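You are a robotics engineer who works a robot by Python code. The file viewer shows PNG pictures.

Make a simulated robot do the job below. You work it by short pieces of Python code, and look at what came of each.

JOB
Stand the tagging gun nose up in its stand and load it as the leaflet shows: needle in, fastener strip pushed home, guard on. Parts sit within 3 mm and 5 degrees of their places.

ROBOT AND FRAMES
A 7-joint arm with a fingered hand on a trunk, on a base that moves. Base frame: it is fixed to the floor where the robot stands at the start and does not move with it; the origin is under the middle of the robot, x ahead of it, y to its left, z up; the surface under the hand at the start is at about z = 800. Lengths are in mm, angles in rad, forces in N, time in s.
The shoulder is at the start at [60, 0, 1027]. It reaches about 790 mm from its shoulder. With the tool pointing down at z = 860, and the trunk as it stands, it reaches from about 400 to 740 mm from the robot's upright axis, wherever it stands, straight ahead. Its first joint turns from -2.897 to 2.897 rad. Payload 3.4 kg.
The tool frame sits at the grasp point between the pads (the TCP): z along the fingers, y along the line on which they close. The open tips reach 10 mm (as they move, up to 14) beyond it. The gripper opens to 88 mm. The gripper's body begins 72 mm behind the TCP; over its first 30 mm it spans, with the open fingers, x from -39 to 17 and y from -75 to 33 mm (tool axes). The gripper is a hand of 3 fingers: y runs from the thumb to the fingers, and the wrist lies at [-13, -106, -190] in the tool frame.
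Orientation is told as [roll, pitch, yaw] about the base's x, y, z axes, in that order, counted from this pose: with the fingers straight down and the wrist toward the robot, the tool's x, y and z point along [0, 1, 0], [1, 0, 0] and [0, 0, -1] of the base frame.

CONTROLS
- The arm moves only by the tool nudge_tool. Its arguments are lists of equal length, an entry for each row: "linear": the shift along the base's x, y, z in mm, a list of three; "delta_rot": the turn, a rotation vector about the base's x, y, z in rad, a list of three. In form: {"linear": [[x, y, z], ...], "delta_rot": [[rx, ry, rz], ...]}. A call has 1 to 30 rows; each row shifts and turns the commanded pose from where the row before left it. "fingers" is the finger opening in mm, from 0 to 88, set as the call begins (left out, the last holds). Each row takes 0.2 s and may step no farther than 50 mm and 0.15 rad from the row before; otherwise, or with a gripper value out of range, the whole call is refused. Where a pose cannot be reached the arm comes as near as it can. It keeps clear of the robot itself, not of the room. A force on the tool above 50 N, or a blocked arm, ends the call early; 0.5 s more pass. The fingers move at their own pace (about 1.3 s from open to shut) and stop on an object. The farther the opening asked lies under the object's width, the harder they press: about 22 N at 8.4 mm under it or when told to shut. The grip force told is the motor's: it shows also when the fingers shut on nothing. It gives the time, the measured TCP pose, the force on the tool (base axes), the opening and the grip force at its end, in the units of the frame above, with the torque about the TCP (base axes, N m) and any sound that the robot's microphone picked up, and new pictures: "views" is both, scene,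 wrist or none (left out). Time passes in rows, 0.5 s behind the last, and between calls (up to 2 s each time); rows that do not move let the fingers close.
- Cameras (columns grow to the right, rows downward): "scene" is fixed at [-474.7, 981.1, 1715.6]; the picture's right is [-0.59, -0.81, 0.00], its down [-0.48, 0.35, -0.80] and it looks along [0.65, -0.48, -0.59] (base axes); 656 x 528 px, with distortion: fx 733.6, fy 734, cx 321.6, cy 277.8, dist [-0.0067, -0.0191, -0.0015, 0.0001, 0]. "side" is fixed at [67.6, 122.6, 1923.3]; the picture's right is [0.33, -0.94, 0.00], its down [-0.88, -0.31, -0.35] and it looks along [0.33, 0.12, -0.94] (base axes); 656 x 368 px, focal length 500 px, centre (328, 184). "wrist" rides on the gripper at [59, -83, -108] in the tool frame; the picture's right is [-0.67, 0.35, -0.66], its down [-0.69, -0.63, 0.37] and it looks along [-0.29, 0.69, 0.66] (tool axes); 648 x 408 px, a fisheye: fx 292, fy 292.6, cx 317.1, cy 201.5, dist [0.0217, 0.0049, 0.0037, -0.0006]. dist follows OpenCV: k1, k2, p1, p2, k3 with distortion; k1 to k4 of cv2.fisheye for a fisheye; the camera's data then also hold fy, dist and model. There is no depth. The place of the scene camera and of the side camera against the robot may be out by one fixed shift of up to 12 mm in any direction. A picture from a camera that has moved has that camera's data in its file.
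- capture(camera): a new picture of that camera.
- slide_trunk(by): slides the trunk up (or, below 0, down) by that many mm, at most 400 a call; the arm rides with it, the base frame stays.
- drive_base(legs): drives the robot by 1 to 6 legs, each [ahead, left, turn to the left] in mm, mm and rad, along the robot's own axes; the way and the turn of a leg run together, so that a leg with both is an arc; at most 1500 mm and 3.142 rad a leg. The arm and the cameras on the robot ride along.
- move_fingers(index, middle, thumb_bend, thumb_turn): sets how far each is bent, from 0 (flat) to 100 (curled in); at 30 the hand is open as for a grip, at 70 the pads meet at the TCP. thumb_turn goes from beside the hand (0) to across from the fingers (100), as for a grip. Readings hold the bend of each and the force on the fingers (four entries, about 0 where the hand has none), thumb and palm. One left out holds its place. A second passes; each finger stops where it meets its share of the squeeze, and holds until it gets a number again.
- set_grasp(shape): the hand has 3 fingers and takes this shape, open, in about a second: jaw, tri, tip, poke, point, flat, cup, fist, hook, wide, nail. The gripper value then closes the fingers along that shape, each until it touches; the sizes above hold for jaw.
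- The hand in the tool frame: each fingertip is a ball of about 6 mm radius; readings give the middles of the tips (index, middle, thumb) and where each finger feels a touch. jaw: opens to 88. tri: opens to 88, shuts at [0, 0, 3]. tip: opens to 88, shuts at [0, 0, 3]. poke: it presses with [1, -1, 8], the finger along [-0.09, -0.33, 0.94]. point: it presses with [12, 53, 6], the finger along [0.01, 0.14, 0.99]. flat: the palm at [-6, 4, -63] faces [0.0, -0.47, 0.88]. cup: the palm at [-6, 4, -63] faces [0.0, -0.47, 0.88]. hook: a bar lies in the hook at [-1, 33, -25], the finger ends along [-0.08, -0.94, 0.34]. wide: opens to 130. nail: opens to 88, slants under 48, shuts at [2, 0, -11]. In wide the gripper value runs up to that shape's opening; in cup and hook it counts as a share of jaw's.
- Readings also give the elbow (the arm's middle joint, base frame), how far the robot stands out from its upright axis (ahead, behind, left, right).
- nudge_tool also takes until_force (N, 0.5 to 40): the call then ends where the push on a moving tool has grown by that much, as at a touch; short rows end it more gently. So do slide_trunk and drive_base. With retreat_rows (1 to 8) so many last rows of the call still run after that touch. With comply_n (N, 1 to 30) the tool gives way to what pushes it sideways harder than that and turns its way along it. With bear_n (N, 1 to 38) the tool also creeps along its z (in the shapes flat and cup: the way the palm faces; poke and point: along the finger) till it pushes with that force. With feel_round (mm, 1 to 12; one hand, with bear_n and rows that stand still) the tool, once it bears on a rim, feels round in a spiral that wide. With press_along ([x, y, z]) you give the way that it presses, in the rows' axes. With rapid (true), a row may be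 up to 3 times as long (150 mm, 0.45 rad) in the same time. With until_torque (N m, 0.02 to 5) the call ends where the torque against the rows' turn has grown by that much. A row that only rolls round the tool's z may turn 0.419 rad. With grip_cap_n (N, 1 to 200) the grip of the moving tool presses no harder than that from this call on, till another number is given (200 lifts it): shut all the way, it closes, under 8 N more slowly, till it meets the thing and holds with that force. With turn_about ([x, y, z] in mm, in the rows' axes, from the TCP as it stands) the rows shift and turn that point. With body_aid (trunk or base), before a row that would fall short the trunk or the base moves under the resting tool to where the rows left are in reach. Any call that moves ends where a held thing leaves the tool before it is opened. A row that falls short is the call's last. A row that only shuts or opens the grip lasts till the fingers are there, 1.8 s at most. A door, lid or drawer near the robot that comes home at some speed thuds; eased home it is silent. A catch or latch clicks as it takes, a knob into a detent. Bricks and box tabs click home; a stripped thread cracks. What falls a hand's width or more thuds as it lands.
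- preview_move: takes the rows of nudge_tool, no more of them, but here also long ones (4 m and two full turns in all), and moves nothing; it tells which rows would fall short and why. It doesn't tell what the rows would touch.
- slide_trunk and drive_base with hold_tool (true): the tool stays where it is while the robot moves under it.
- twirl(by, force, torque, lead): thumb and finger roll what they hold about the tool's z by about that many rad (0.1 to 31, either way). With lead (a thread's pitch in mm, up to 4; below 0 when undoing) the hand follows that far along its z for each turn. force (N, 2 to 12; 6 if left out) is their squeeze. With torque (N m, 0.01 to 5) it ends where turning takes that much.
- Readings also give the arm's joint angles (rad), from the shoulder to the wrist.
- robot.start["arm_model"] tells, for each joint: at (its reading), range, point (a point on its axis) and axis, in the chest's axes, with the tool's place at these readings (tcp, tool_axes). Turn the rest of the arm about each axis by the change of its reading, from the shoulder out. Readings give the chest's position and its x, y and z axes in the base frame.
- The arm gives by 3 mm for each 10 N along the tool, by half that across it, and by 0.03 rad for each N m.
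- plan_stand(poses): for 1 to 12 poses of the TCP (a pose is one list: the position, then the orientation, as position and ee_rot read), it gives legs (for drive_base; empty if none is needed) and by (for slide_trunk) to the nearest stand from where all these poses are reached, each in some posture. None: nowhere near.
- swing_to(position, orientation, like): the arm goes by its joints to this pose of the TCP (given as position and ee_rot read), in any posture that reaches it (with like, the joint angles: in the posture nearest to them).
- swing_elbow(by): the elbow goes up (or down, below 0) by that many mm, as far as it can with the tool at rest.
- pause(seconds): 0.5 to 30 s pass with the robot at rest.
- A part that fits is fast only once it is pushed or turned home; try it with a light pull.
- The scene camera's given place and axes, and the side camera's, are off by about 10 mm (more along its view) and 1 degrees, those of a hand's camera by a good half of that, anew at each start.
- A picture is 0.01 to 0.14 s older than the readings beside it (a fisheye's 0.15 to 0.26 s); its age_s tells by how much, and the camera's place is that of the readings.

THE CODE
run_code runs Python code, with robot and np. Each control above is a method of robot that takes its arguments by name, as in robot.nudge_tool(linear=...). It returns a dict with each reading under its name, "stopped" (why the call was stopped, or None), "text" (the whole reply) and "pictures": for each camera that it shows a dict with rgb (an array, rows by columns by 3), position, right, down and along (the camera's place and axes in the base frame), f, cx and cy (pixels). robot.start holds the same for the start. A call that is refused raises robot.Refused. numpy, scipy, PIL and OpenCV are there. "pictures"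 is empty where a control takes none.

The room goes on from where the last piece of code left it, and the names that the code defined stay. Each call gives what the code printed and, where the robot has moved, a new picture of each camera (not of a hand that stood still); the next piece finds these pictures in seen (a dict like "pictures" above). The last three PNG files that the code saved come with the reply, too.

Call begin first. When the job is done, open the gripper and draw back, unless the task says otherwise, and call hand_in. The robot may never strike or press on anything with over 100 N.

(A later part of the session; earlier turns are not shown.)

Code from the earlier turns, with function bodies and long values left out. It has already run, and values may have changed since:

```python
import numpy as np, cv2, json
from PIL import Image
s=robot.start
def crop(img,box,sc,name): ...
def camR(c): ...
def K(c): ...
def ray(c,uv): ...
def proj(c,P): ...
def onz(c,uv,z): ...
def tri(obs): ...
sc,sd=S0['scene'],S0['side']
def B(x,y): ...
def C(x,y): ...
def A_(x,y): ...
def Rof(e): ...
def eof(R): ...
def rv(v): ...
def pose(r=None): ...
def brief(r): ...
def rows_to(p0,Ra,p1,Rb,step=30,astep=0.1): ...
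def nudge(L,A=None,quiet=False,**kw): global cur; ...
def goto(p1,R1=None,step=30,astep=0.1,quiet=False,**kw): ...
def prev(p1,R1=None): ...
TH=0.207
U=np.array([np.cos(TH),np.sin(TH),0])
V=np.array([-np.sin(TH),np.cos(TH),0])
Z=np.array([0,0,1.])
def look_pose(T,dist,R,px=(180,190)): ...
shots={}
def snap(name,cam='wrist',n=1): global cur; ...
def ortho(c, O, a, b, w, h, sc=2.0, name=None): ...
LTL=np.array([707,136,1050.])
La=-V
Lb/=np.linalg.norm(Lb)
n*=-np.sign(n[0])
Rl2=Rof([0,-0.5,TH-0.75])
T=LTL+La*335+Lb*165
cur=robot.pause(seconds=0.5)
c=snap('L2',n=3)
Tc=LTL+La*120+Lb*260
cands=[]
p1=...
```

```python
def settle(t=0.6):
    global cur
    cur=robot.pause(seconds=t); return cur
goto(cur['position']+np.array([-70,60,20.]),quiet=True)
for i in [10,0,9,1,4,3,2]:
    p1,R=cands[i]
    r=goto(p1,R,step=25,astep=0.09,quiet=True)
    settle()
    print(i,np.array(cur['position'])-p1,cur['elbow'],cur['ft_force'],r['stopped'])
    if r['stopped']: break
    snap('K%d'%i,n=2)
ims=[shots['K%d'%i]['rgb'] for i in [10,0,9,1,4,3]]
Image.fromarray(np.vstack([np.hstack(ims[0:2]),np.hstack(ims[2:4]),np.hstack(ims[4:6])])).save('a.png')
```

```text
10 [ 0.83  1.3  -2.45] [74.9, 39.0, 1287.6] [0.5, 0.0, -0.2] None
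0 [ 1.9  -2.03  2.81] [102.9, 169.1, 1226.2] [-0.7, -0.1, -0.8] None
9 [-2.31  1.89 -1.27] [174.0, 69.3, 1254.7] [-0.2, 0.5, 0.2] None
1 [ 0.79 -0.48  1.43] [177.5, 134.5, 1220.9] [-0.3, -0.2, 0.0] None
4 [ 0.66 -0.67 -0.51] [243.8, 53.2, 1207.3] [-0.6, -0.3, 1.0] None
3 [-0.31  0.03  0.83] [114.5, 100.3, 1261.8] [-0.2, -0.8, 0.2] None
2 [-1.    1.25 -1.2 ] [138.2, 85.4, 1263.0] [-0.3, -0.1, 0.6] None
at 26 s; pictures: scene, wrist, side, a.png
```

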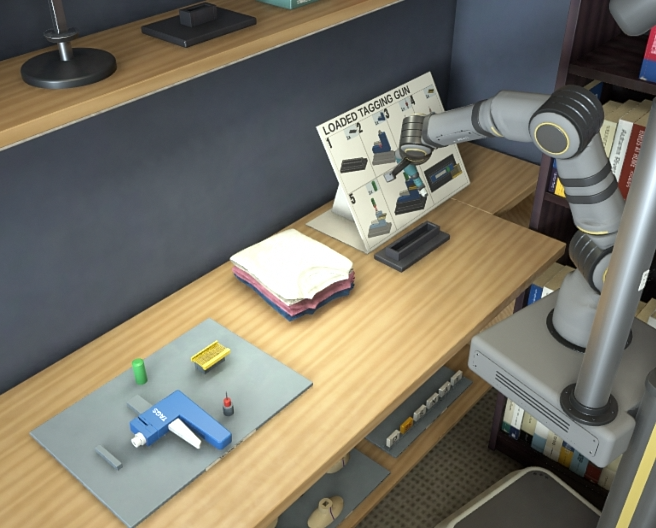

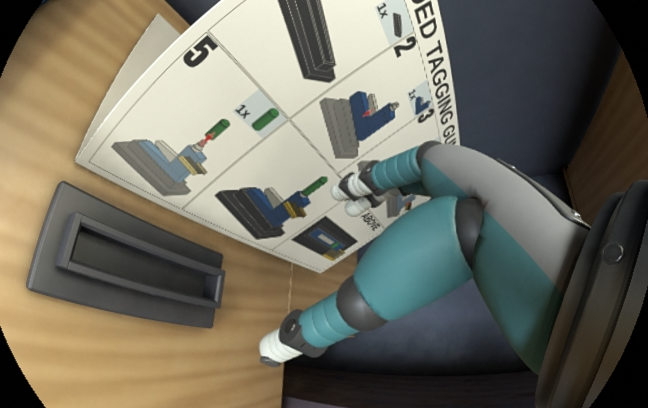

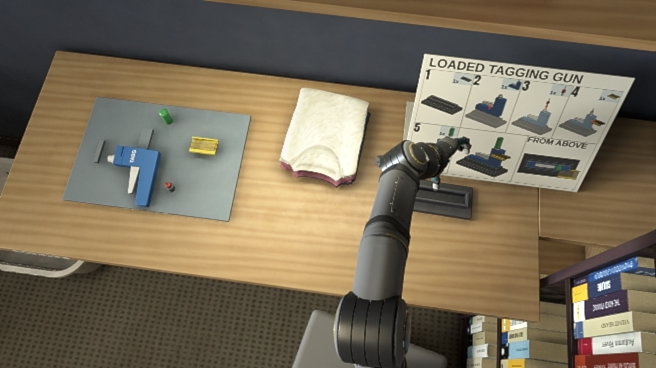

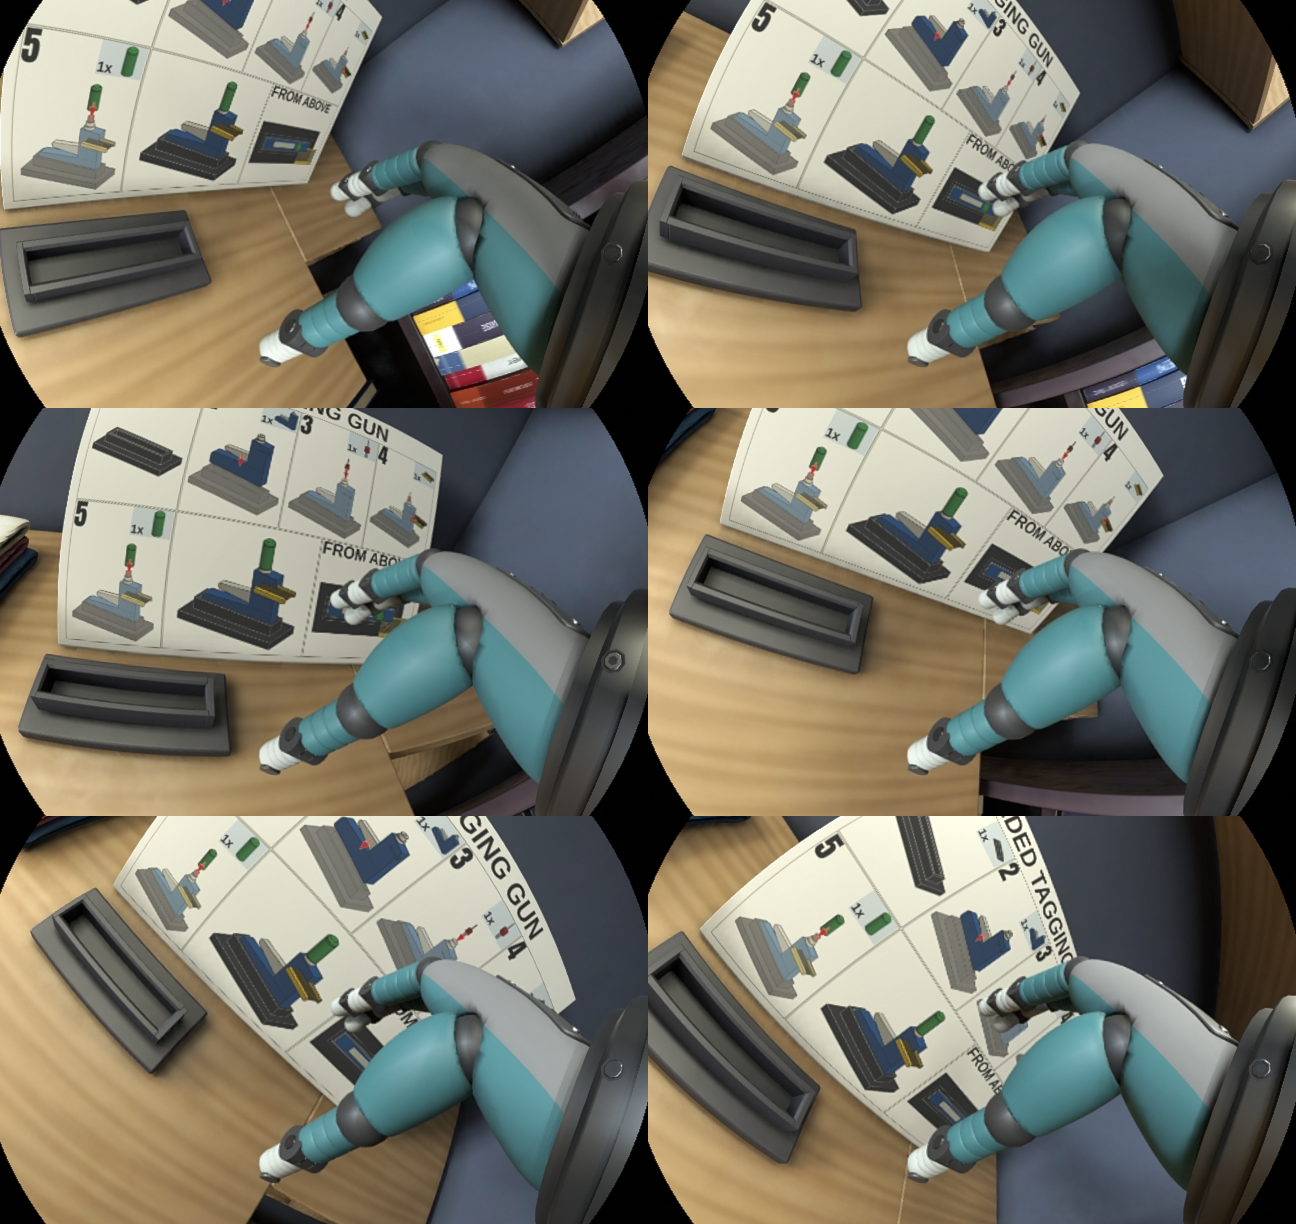

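```python
from scipy.optimize import least_squares
hm=np.full((408,648),255,np.uint8)
cv2.fillPoly(hm,[np.array([(322,185),(370,150),(430,132),(520,155),(600,190),(648,170),(648,408),(525,408),(520,370),(465,285),(385,335),(330,360),(270,375),(250,345),(280,305),(335,275),(362,230),(338,220)])],0)
yy,xx=np.mgrid[:408,:648]; hm[np.hypot(xx-317,yy-201)>315]=0; hm[:4]=0; hm[-4:]=0
names=['L1','L2']+['K%d'%i for i in [10,0,9,1,4,3,2]]
SC=1.5
ors={};ms={}
for k in names:
    c=shots[k]; ors[k]=cv2.cvtColor(ortho(c,LTL-Lb*15,La,Lb,426,312,SC),cv2.COLOR_RGB2GRAY)
    c2=dict(c); c2['rgb']=hm; ms[k]=cv2.erode((ortho(c2,LTL-Lb*15,La,Lb,426,312,SC)>250).astype(np.uint8),np.ones((25,25),np.uint8))
tracks=[]
for ref in ['L1','K9','L2']:
    m=ms[ref].copy(); m[:20]=0; m[-22:]=0; m[:,:14]=0; m[:,-14:]=0
    pts=cv2.goodFeaturesToTrack(cv2.GaussianBlur(ors[ref],(0,0),1.5),50,0.03,18,mask=m,blockSize=7)[:,0]
    for x,y in np.round(pts).astype(int):
        h=12; t=cv2.GaussianBlur(ors[ref],(0,0),1.0)[y-h:y+h+1,x-h:x+h+1]
        tr={ref:(x,y)}
        for k in names:
            if k==ref: continue
            S=16; im=cv2.copyMakeBorder(cv2.GaussianBlur(ors[k],(0,0),1.0),40,40,40,40,cv2.BORDER_REPLICATE)
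            res=cv2.matchTemplate(im[y+40-h-S:y+41+h+S,x+40-h-S:x+41+h+S],t,cv2.TM_CCOEFF_NORMED)
            _,mx,_,(i,j)=cv2.minMaxLoc(res)
            if mx<0.9 or not(0<i<2*S and 0<j<2*S): continue
            dx=.5*(res[j,i-1]-res[j,i+1])/(res[j,i-1]-2*res[j,i]+res[j,i+1]); dy=.5*(res[j-1,i]-res[j+1,i])/(res[j-1,i]-2*res[j,i]+res[j+1,i])
            X,Y=x+i-S+dx,y+j-S+dy
            if 0<=int(Y)<ms[k].shape[0] and 0<=int(X)<ms[k].shape[1] and ms[k][int(Y),int(X)]: tr[k]=(X,Y)
        if len(tr)>=4: tracks.append(tr)
print(len(tracks),{k:sum(k in t for t in tracks) for k in names})
O0=LTL-Lb*15
obs=[(ti,names.index(k),proj(shots[k],O0+La*xy[0]/SC+Lb*xy[1]/SC)[0]) for ti,t in enumerate(tracks) for k,xy in t.items()]
oi=np.array([o[0] for o in obs]); ok=np.array([o[1] for o in obs]); ouv=np.array([o[2] for o in obs])
def corr(c,he,dp=None):
    c2=dict(c); M=camR(c); pos=c['position']+M@he[3:6]; M=M@rv(he[:3])
    if dp is not None: M=rv(dp[:3])@M; pos=pos+dp[3:]
    c2['position']=pos; c2['right'],c2['down'],c2['along']=M.T; return c2
xy0=np.array([list(t.values())[0] for t in tracks],float)/SC
def fres(x,sr=0.002,st=0.5):
    he=x[:6]; pl=x[6:9]; dps=x[9:9+6*len(names)].reshape(-1,6); xy=x[9+6*len(names):].reshape(-1,2)
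    P=O0+xy[:,:1]*La+xy[:,1:]*Lb+n*(pl[0]+pl[1]*(xy[:,:1]-200)/100+pl[2]*(xy[:,1:]-150)/100)
    out=np.zeros_like(ouv)
    for j,k in enumerate(names):
        out[ok==j]=proj(corr(shots[k],he,dps[j]),P[oi[ok==j]])-ouv[ok==j]
    return np.r_[out.ravel()/0.3,(dps[:,:3]/sr).ravel(),(dps[:,3:]/st).ravel(),he[:3]/0.012,he[3:]/5]
x0=np.r_[np.zeros(9+6*len(names)),xy0.ravel()]
sol=least_squares(fres,x0,loss='soft_l1',x_scale='jac',max_nfev=40)
x=sol.x; np.set_printoptions(precision=4); print('he',x[:6],'pl',x[6:9]); print(x[9:9+6*len(names)].reshape(-1,6)); print('rms px',np.sqrt(np.median(sol.fun[:2*len(obs)]**2))*.3)
cov=np.linalg.inv(sol.jac.T@sol.jac); print(np.sqrt(np.diag(cov))[:9]); np.set_printoptions(precision=2)
HE=x[:6].copy()
```

```text
115 {'L1': 82, 'L2': 54, 'K10': 78, 'K0': 104, 'K9': 110, 'K1': 88, 'K4': 59, 'K3': 75, 'K2': 68}
he [-0.0038 -0.0051  0.0004 -2.9841  0.7593  3.1859] pl [ 6.534  -0.1783 -2.4923]
[[ 0.0003 -0.0027  0.0004  0.1278  0.1119  0.351 ]
 [-0.0003 -0.0001 -0.0003  0.5142  0.2788  0.3173]
 [ 0.0004  0.0008  0.0004 -0.0127  0.7717  0.0413]
 [ 0.0006  0.0002  0.0002 -0.2502 -0.0143 -0.1358]
 [ 0.0003  0.0003 -0.0014 -0.6676 -0.44   -0.5001]
 [ 0.0003  0.0005  0.      0.0718  0.3312  0.4625]
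 [-0.0001  0.0014  0.0002 -0.1756  0.0434 -0.6427]
 [-0.001  -0.002   0.0005 -0.2129 -0.3643  0.6282]
 [ 0.0006  0.0005 -0.0002  0.9751 -1.0659 -1.0065]]
rms px 0.03344699833217126
[0.002  0.002  0.0022 0.7283 0.7211 0.7357 0.9413 0.2111 0.2335]
at 26 s; pictures: none, as the robot has not moved
```

```python
DP={k:x[9+6*j:15+6*j] for j,k in enumerate(names)}
def cam(k): return corr(shots[k],HE,DP.get(k))
def vview(c,T,fov_mm,size=600,up=Z):
    # virtual pinhole view centred on 3D point T, fov_mm wide at T
    T=np.array(T,float); a=T-c['position']; d=np.linalg.norm(a); a/=d
    r=np.cross(a,up); r/=np.linalg.norm(r); dn=np.cross(a,r); f=size*d/fov_mm
    xs,ys=np.meshgrid(np.arange(size)-size/2,np.arange(size)-size/2)
    P=c['position']+100*(a+xs.reshape(-1,1)/f*r+ys.reshape(-1,1)/f*dn)
    uv=proj(c,P).astype(np.float32).reshape(size,size,2)
    im=cv2.remap(c['rgb'],uv[...,0],uv[...,1],cv2.INTER_CUBIC)
    return dict(position=c['position'],right=r,down=dn,along=a,f=f,cx=size/2,cy=size/2,rgb=np.ascontiguousarray(im))
def draw(v,polys,col=(255,0,0)):
    for pl in polys:
        uv=proj(v,pl); cv2.polylines(v['rgb'],[np.round(uv*16).astype(np.int32)],False,col,1,cv2.LINE_AA,4)
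    return v
def circ(Cn,r,ax=Z,N=40):
    ax=np.array(ax,float); ax/=np.linalg.norm(ax); a=np.cross(ax,[1,0.1,0.05]); a/=np.linalg.norm(a); b=np.cross(ax,a); t=np.linspace(0,2*np.pi,N)
    return np.array(Cn)+r*(np.cos(t)[:,None]*a+np.sin(t)[:,None]*b)
def sheet(ims,cols,name,gain=1.):
    ims=[i['rgb'] if isinstance(i,dict) else i for i in ims]
    while len(ims)%cols: ims.append(np.zeros_like(ims[0]))
    im=np.vstack([np.hstack(ims[i:i+cols]) for i in range(0,len(ims),cols)])
    if gain!=1: im=(255*(im/255.)**(1/gain)).astype(np.uint8)
    Image.fromarray(im).save(name)
c=cam('K1'); p,R=c['tool']; c0=corr(shots['K1'],HE)
vs=[]
for t in [[-2,49.5,2],[0,-49.5,.5]]:
    v=vview(c0,p+R@np.array(t),50,500,up=-R[:,2])
    for f in s['fingertips']:
        P=p+R@np.array(f); draw(v,[circ(P,6,P-c0['position'])])
    vs.append(v)
sheet(vs,2,'a.png')
Ts=np.array([516,10,820.])
SV=[vview(cam(k),Ts,230,640) for k in ['K1','K4','K9','K2']]
sheet(SV,2,'b.png',1.6)
```

```text
at 26 s; pictures: a.png, b.png
```

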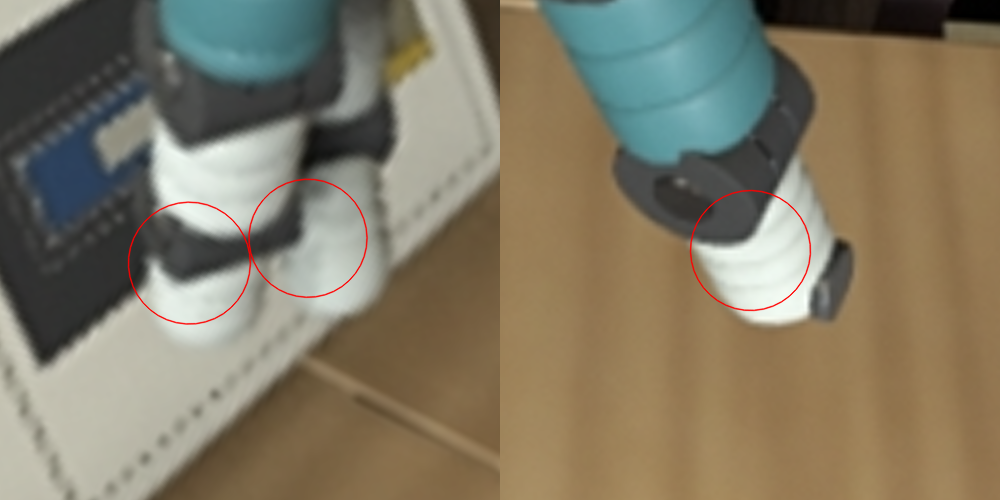

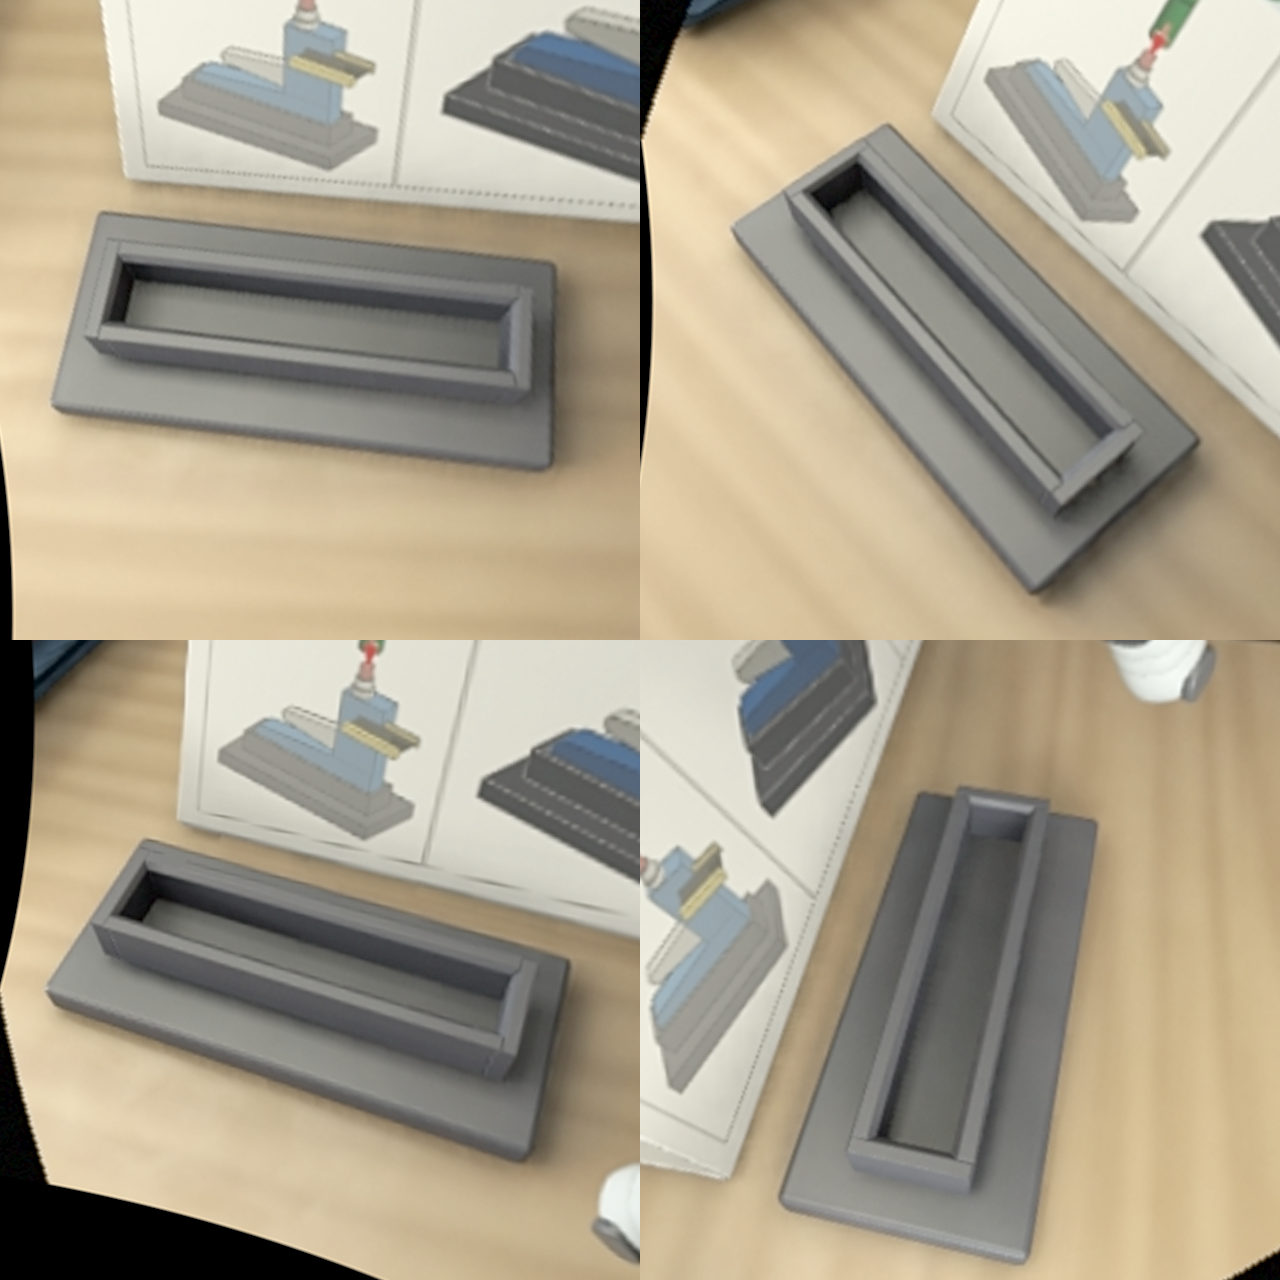

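```python
def mt(vs,pts,cols=2,size=640):
    ob=[]
    for q in pts:
        i=int(q[0]//size)+cols*int(q[1]//size); ob.append((vs[i],(q[0]%size,q[1]%size)))
    return tri(ob)
def uvz(P): return np.array([P@U,P@V,P[2]])
def W(u,v,z): return u*U+v*V+z*Z
rim=[]
for nm,pts in [('BL',[(108,239),(866,141),(849,1137)]),('BR',[(533,290),(1141,429),(537,962),(958,787)]),('FR',[(528,390),(1059,505),(515,1054),(1050,800)]),('FL',[(85,337),(785,194),(93,922),(974,1163)]),
  ('in BL',[(123,256),(861,158),(151,868),(868,1135)]),('in BR',[(518,300),(1120,432),(522,971),(971,797)]),('in FR',[(515,372),(1060,484),(505,1039),(1036,806)]),('in FL',[(106,323),(804,194),(113,917),(955,1155)]),
  ('floor BL',[(136,280),(869,197),(155,898)]),('floor BR',[(500,320),(503,1005),(969,835)]),
  ('base FL',[(52,403),(733,230),(47,990),(1030,1251)]),('base FR',[(551,464),(1033,588),(528,1147),(1097,820)]),('base BR',[(556,263),(1198,438),(571,959),(920,794)])]:
    P,e=mt(SV,pts); print(nm,P,uvz(P),e); rim.append(P)
```

```text
BL [518.32  87.08 835.06] [525.15 -21.31 835.06] [4.93, 2.99, 2.64]
BR [544.86 -57.76 832.3 ] [ 521.36 -168.51  832.3 ] [2.7, 2.17, 1.27, 1.15]
FR [508.79 -64.3  832.9 ] [ 484.71 -167.5   832.9 ] [0.57, 0.79, 1.13, 0.25]
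FL [481.89  80.25 835.73] [488.1  -20.51 835.73] [4.02, 3.06, 1.63, 3.1]
in BL [514.77  82.82 829.94] [520.8  -24.74 829.94] [0.86, 1.51, 2.28, 1.88]
in BR [538.68 -54.53 832.46] [ 515.97 -164.08  832.46] [1.26, 1.22, 1.89, 1.36]
in FR [512.85 -59.19 832.67] [ 489.73 -163.33  832.67] [2.1, 1.39, 1.58, 0.18]
in FL [488.81  78.54 831.52] [494.52 -23.6  831.52] [1.08, 0.2, 1.13, 0.22]
floor BL [514.41  83.35 807.82] [520.56 -24.15 807.82] [0.92, 6.43, 5.87]
floor BR [538.65 -53.47 810.26] [ 516.16 -163.03  810.26] [2.12, 1.96, 0.66]
base FL [459.75  91.5  812.22] [468.74  -4.94 812.22] [3.09, 2.42, 0.83, 1.59]
base FR [491.43 -80.56 813.13] [ 464.38 -179.84  813.13] [1.84, 1.06, 1.34, 1.21]
base BR [567.78 -67.61 811.03] [ 541.77 -182.86  811.03] [2.02, 2.46, 2.27, 2.03]
at 26 s; pictures: none, as the robot has not moved
```

```python
goto([430,80,1030],Rof([0,0,0]),step=25,astep=0.09)
cur=robot.drive_base(legs=[[-35,110,0],[0,0,TH],[0,330,0]]); print(cur['text'])
```

```text
t 27.4 p [431.6, 79.4, 1030.2] e [0.0, -0.006, 0.001] F [-0.4, 0.5, 0.5] M [0.02, 0.01, 0.01] w 87.8 g 0.0 stop None
time: 31.4
position: [303.1, 607.1, 1029.1]
ee_rot: [-0.004, -0.005, 0.209]
ft_force: [0.2, -1.2, 0.1]
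moment: [-0.03, 0.0, 0.04]
gripper_width: 87.8
grip_force: 0.0
shape: jaw
bend: [30.0, 30.0, 30.0, 97.0]
finger forces: [0.0, 0.1, 0.0, 0.0, 0.0, 0.0]
fingertips: [[4.7, 49.3, 1.4], [-8.6, 49.9, 2.7], [0.0, -49.5, 0.5]]
joint angles: [-1.237, -0.396, -0.822, 2.149, 2.368, -0.763, -2.34]
elbow: [-31.4, 369.6, 1278.8]
trunk travel left (down, up): [-500.0, 90.0]
robot x, y, heading: [-105.6, 440.2, 0.209]
stands out: [496.0, 261.0, 280.0, 267.0]
chest position: [-104.6, 439.9, 1026.1]
chest axes: [[0.9785, 0.2061, 0.0005], [-0.2061, 0.9785, -0.0006], [-0.0007, 0.0005, 1.0]]
at 31 s; pictures: scene, wrist, side
```

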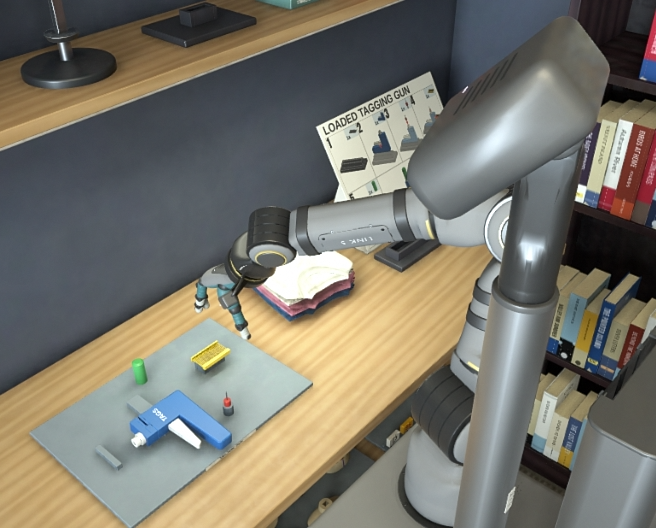

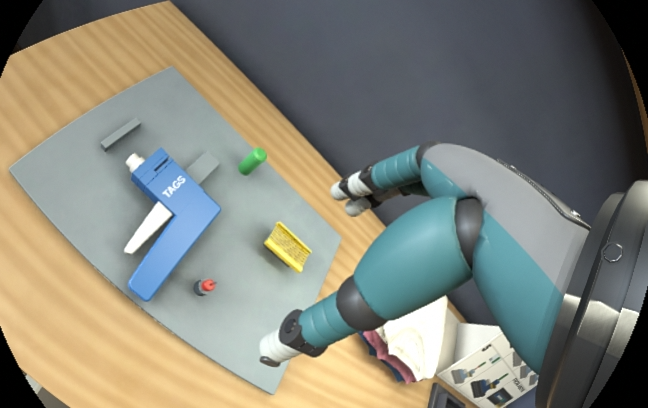

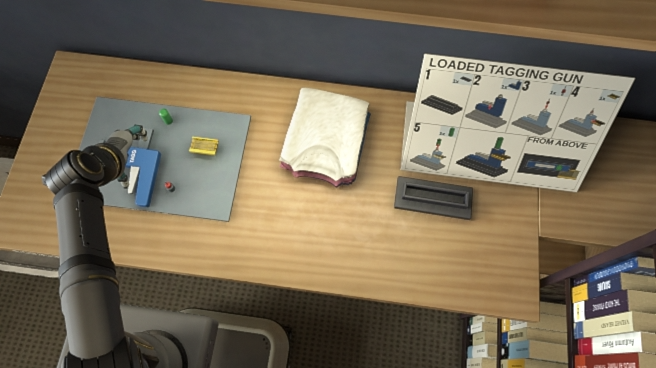

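```python
def tips_low(p,R): return min((p+R@np.array(t))[2] for t in [[5,55,8],[-9,55,8],[0,-56,8],[59,-83,-88]])
def view(name,T,dist,e,px=(180,190),zmin=885,n=3,go=True):
    R=Rof(e) if np.ndim(e)==1 else e; p1=look_pose(T,dist,R,px)
    while tips_low(p1,R)<zmin: dist+=5; p1=look_pose(T,dist,R,px)
    p0,Ra=pose(); L,A=rows_to(p0,Ra,p1,R,100,0.3); t=robot.preview_move(linear=L,delta_rot=A)['text']
    print(name,'dist',dist,uvz(p1),t.split('\n')[0][:150])
    if not t.startswith('every row'): print(t); return None
    if not go: return None
    r=goto(p1,R,step=25,astep=0.09,quiet=True); settle()
    if r['stopped']: raise Exception('stopped')
    return snap(name,n=n)
G0=np.array([350,705,825.])
view('G1',G0,200,[0,0.3,TH])
view('G2',G0,200,[0,0.0,TH-0.7])
view('G3',G0,200,[0,-0.1,TH-1.3])
view('G4',G0,200,[0,0.0,TH+0.6])
sheet([shots[k] for k in ['G1','G2','G3','G4'] if k in shots],2,'a.png')
GV=[vview(cam(k),G0,190,640) for k in ['G1','G2','G3','G4'] if k in shots]
sheet(GV,2,'b.png')
```

```text
G1 dist 220 [488.92 543.44 912.84] every row is in reach
G2 dist 205 [426.92 572.92 896.31] every row is in reach
G3 dist 215 [407.91 627.04 902.4 ] would fall short: row 3 (row 3: joint 1, 6 at its end (1 is at the shoulder); short by 13.0 mm and 0.14 rad; another posture of the arm reaches the la
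would fall short: row 3 (row 3: joint 1, 6 at its end (1 is at the shoulder); short by 13.0 mm and 0.14 rad; another posture of the arm reaches the last pose; with body_aid the robot looks for a place from which the rows are in reach)
fingertips at the last pose, as now bent (base frame): [[298.0, 656.0, 908.0], [286.0, 649.0, 907.0], [248.0, 742.0, 899.0]]
G4 dist 205 [514.69 547.65 896.31] every row is in reach
at 41 s; pictures: scene, wrist, side, a.png, b.png
```

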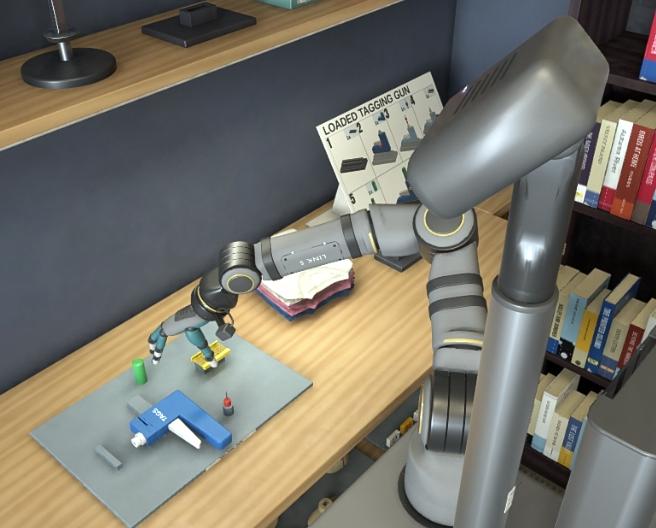

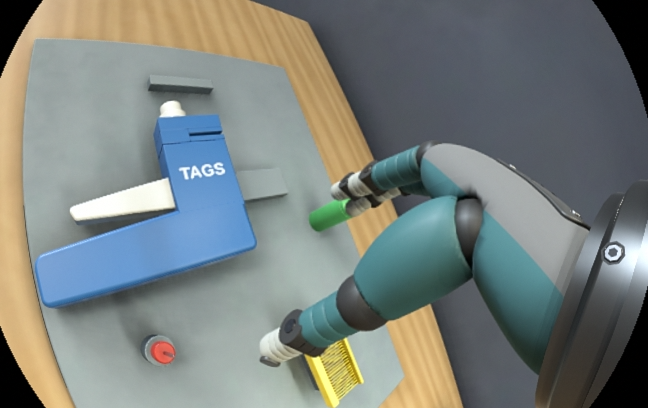

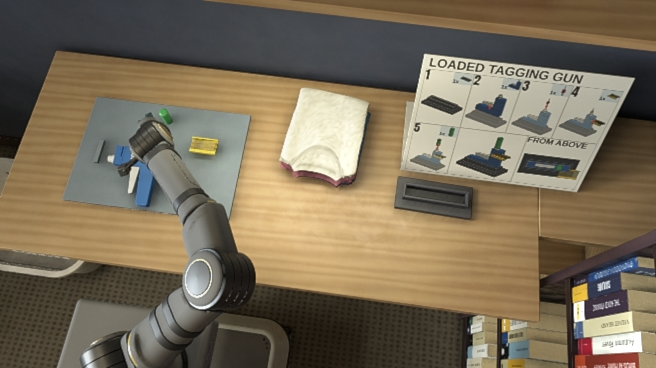

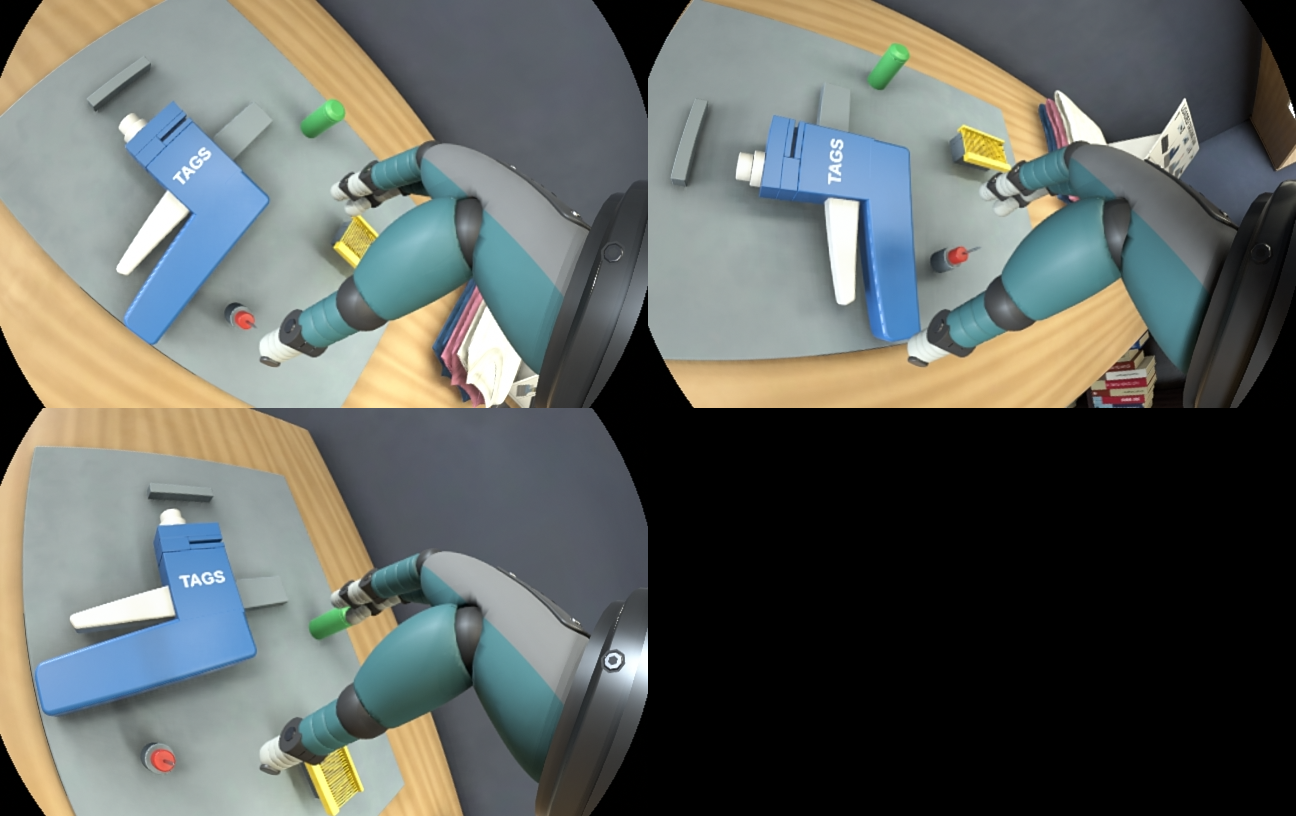

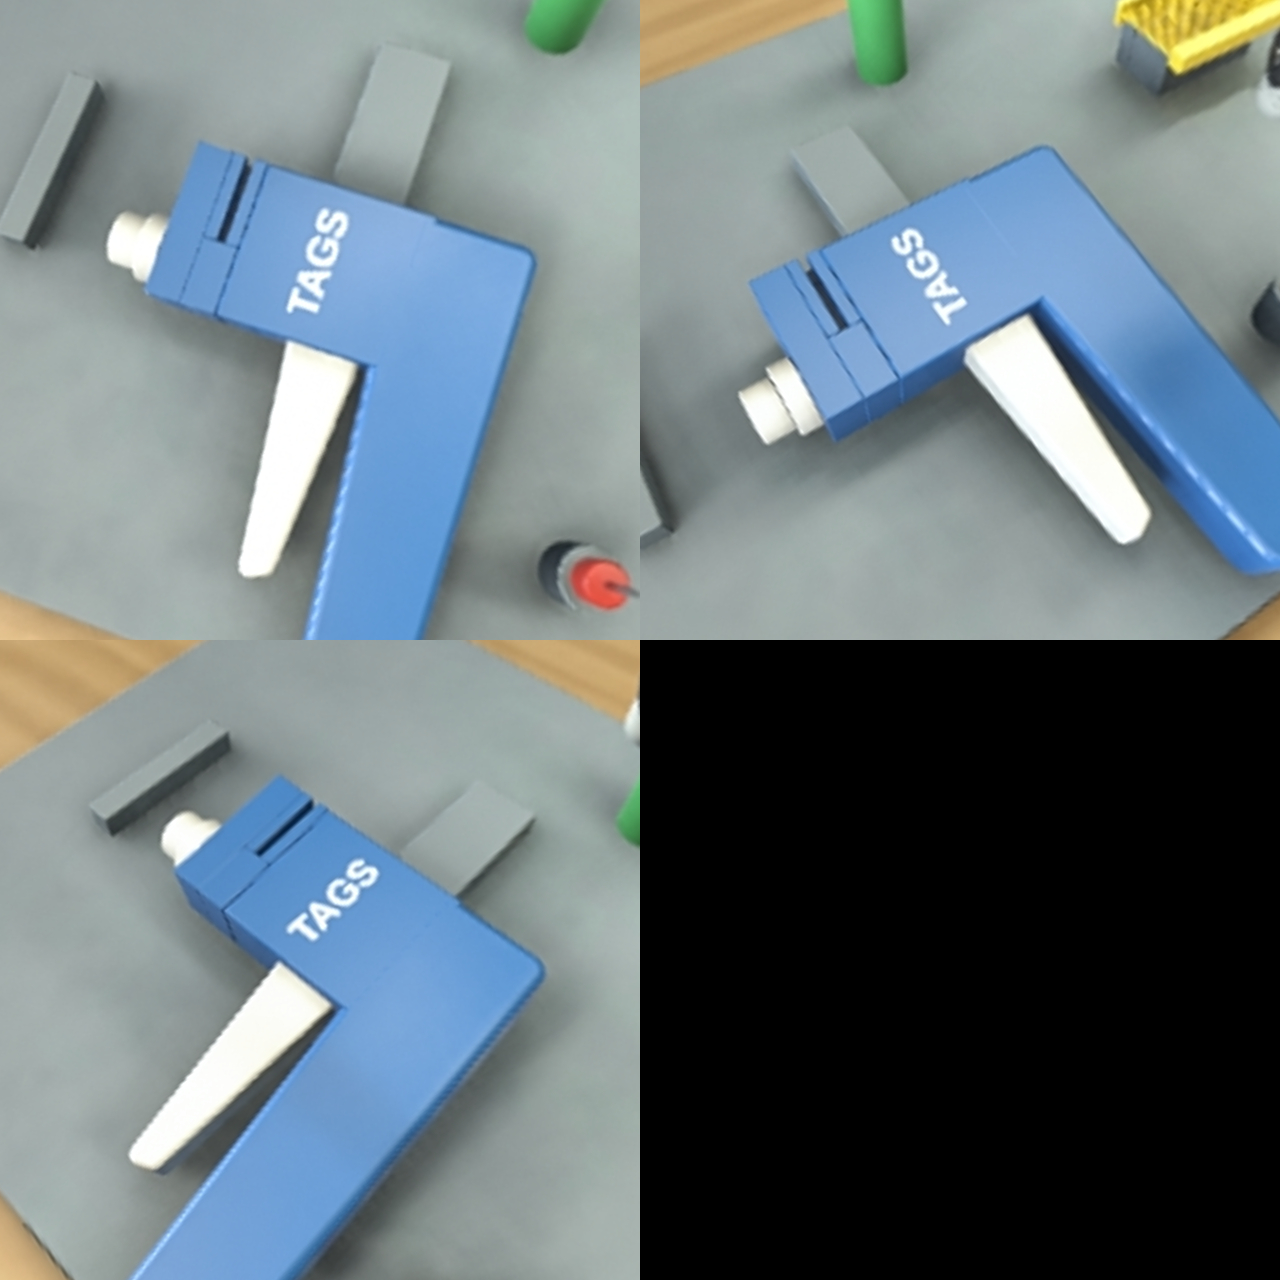

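```python
gp={}
for nm,pts in [('front top',[(199,141),(749,281),(280,775)]),('front under',[(146,290),(833,426),(176,868)]),('inner corner',[(375,367),(1042,297),(346,1007)]),
 ('slot end',[(227,240),(842,329),(259,852)]),('slot mouth a',[(247,156),(800,261),(313,800)]),('slot mouth b',[(256,159),(811,254),(321,805)]),('seam under',[(216,315),(900,381),(225,910)]),('back corner',[(533,252),(1048,145),(545,968)]),('step',[(437,220),(972,179)]),
 ('blk1',[(383,45),(790,149),(482,782)]),('blk2',[(449,61),(850,126),(535,817)]),('bar1',[(76,73),(213,721)]),('bar2',[(22,240),(107,820)]),('T',[(296,305),(958,316),(297,935)]),('under low',[(833,442),(188,897)]),('trig tip',[(256,577),(1140,527),(140,1163)])]:
    P,e=mt(GV,pts); gp[nm]=P; print(nm,P,uvz(P),e)
ims=[ortho(cam(k),W(560,700,gp['slot end'][2]),-V,-U,180,220,4) for k in ['G1','G4']]
sheet(ims,2,'a.png')
```

```text
front top [373.65 759.76 841.57] [521.82 666.74 841.57] [3.61, 3.31, 0.83]
front under [328.43 749.74 836.2 ] [475.51 666.23 836.2 ] [5.85, 11.24, 4.25]
inner corner [343.29 683.47 836.94] [476.43 598.32 836.94] [2.42, 2.9, 0.86]
slot end [352.56 738.96 838.09] [496.91 650.72 838.09] [5.25, 4.29, 3.52]
slot mouth a [376.37 745.19 841.16] [521.49 651.93 841.16] [5.52, 5.35, 1.19]
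slot mouth b [376.75 741.77 842.08] [521.16 648.51 842.08] [5.97, 5.21, 0.97]
seam under [333.24 729.18 835.83] [475.99 645.13 835.83] [3.11, 5.07, 1.69]
back corner [392.95 660.72 841.01] [520.35 565.85 841.01] [5.75, 4.07, 1.48]
step [387.44 688.54 841.87] [520.68 594.21 841.87] [4.57, 4.21]
blk1 [445.73 736.77 814.86] [587.63 629.43 814.86] [1.13, 0.56, 0.65]
blk2 [450.76 713.6  814.51] [587.81 605.73 814.51] [5.34, 3.25, 2.07]
bar1 [382.35 820.95 815.19] [542.92 724.85 815.19] [2.88, 2.49]
bar2 [325.85 803.54 811.06] [484.04 719.41 811.06] [0.96, 0.86]
T [345.56 709.38 838.45] [483.98 623.22 838.45] [9.68, 7.94, 2.08]
under low [329.59 750.77 819.41] [476.85 667.   819.41] [4.04, 3.48]
trig tip [278.23 683.13 824.16] [412.69 611.37 824.16] [1.92, 2.08, 1.11]
at 41 s; pictures: a.png
```

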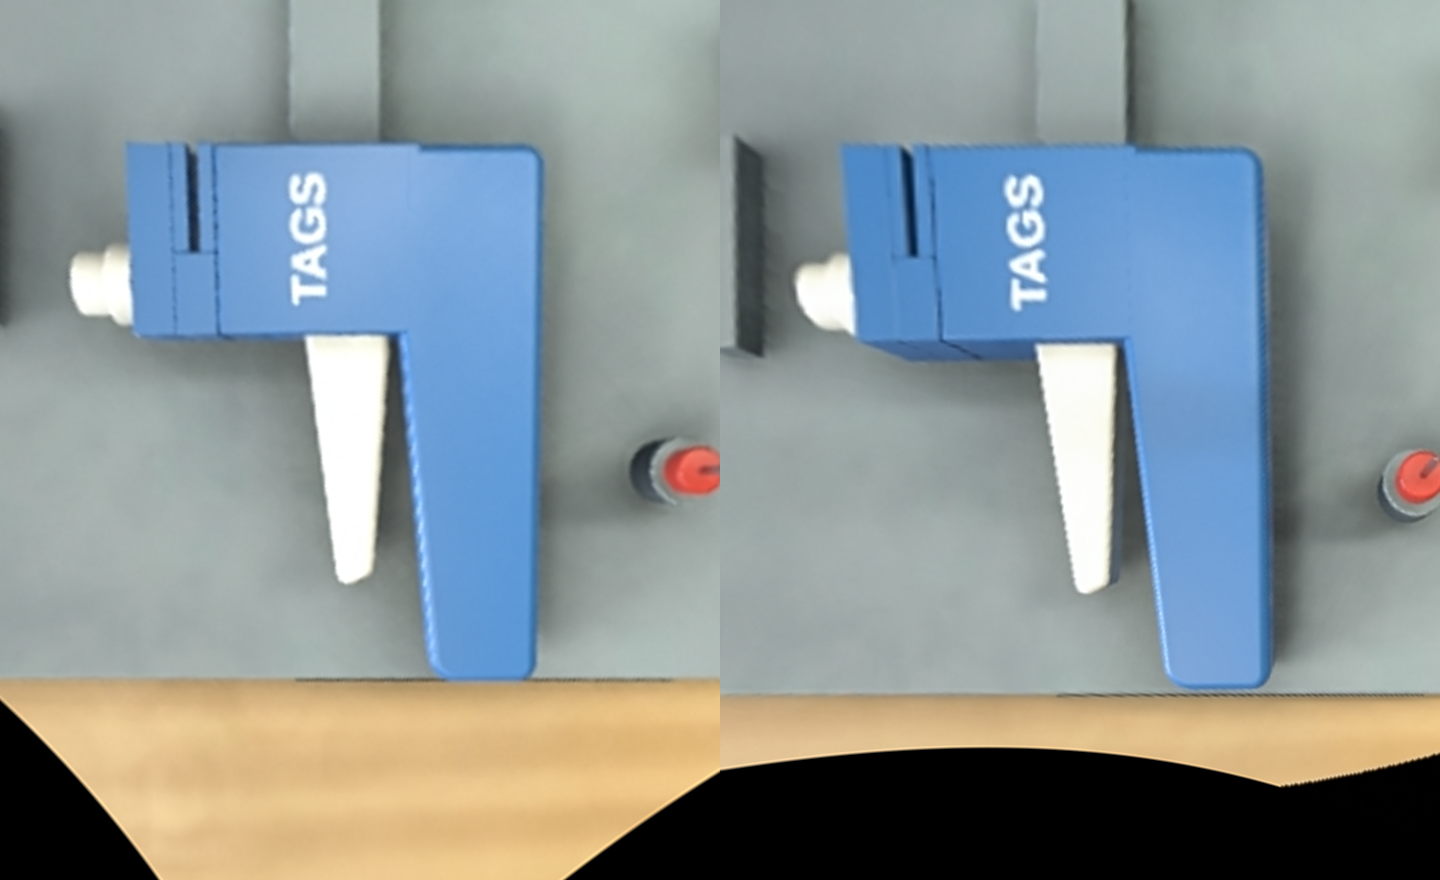

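```python
# gun frame: X toward top edge (0 at top edge), Y into thickness (0 mid, TAGS face at -11), Z to the nose (0 at back)
def gun_wire():
    o=[(0,0),(0,102),(-46,102),(-46,33),(-134,25),(-134,0),(0,0)]
    ws=[np.array([[a,y,b] for a,b in o],float) for y in (-11,11)]
    ws+=[np.array([[a,-11,b],[a,11,b]],float) for a,b in o[:-1]]
    ws.append(np.array([[0,-11,86.5],[-26,-11,86.5],[-26,-11,83.5],[0,-11,83.5]]))
    ws.append(circ([-32,0,116],7.5,Z)); ws.append(circ([-32,0,107],9.7,Z))
    return ws
def place(ws,O,Rg): return [O+w@Rg.T for w in ws]
tilt=0.125
Xg=np.cos(tilt)*U+np.sin(tilt)*Z; Zg=V; Yg=np.cross(Zg,Xg); Rg=np.c_[Xg,Yg,Zg]
Og=W(521.6,564.8,841.3)+11*Yg
vs=[draw(vview(cam(k),W(460,615,825),220,640),place(gun_wire(),Og,Rg)) for k in ['G1','G2','G4']]
vs.append(draw(vview(sc,W(460,615,825),220,640),place(gun_wire(),Og,Rg)))
sheet(vs,2,'a.png')
for w_ in [66,46,30,12]:
    r=nudge([[0,0,0]]*5,fingers=w_,quiet=True); print(w_,r['gripper_width'],r['fingertips'],r['bend'])
r=nudge([[0,0,0]]*6,fingers=88,quiet=True)
```

```text
66 64.5 [[4.4, 39.5, 3.5], [-8.9, 38.5, 3.2], [-0.3, -41.1, 1.1]] [40.0, 40.0, 41.0, 99.0]
46 44.8 [[5.3, 27.9, 2.7], [-9.1, 29.0, 2.4], [0.3, -28.7, 2.2]] [50.0, 49.0, 50.0, 100.0]
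30 28.0 [[4.4, 21.3, 4.4], [-9.3, 21.7, 4.0], [0.1, -21.5, 2.2]] [56.0, 56.0, 57.0, 100.0]
12 11.9 [[5.3, 12.5, 2.7], [-9.4, 12.3, 2.1], [0.5, -11.8, 2.5]] [65.0, 65.0, 65.0, 100.0]
at 55 s; pictures: scene, wrist, side, a.png
```

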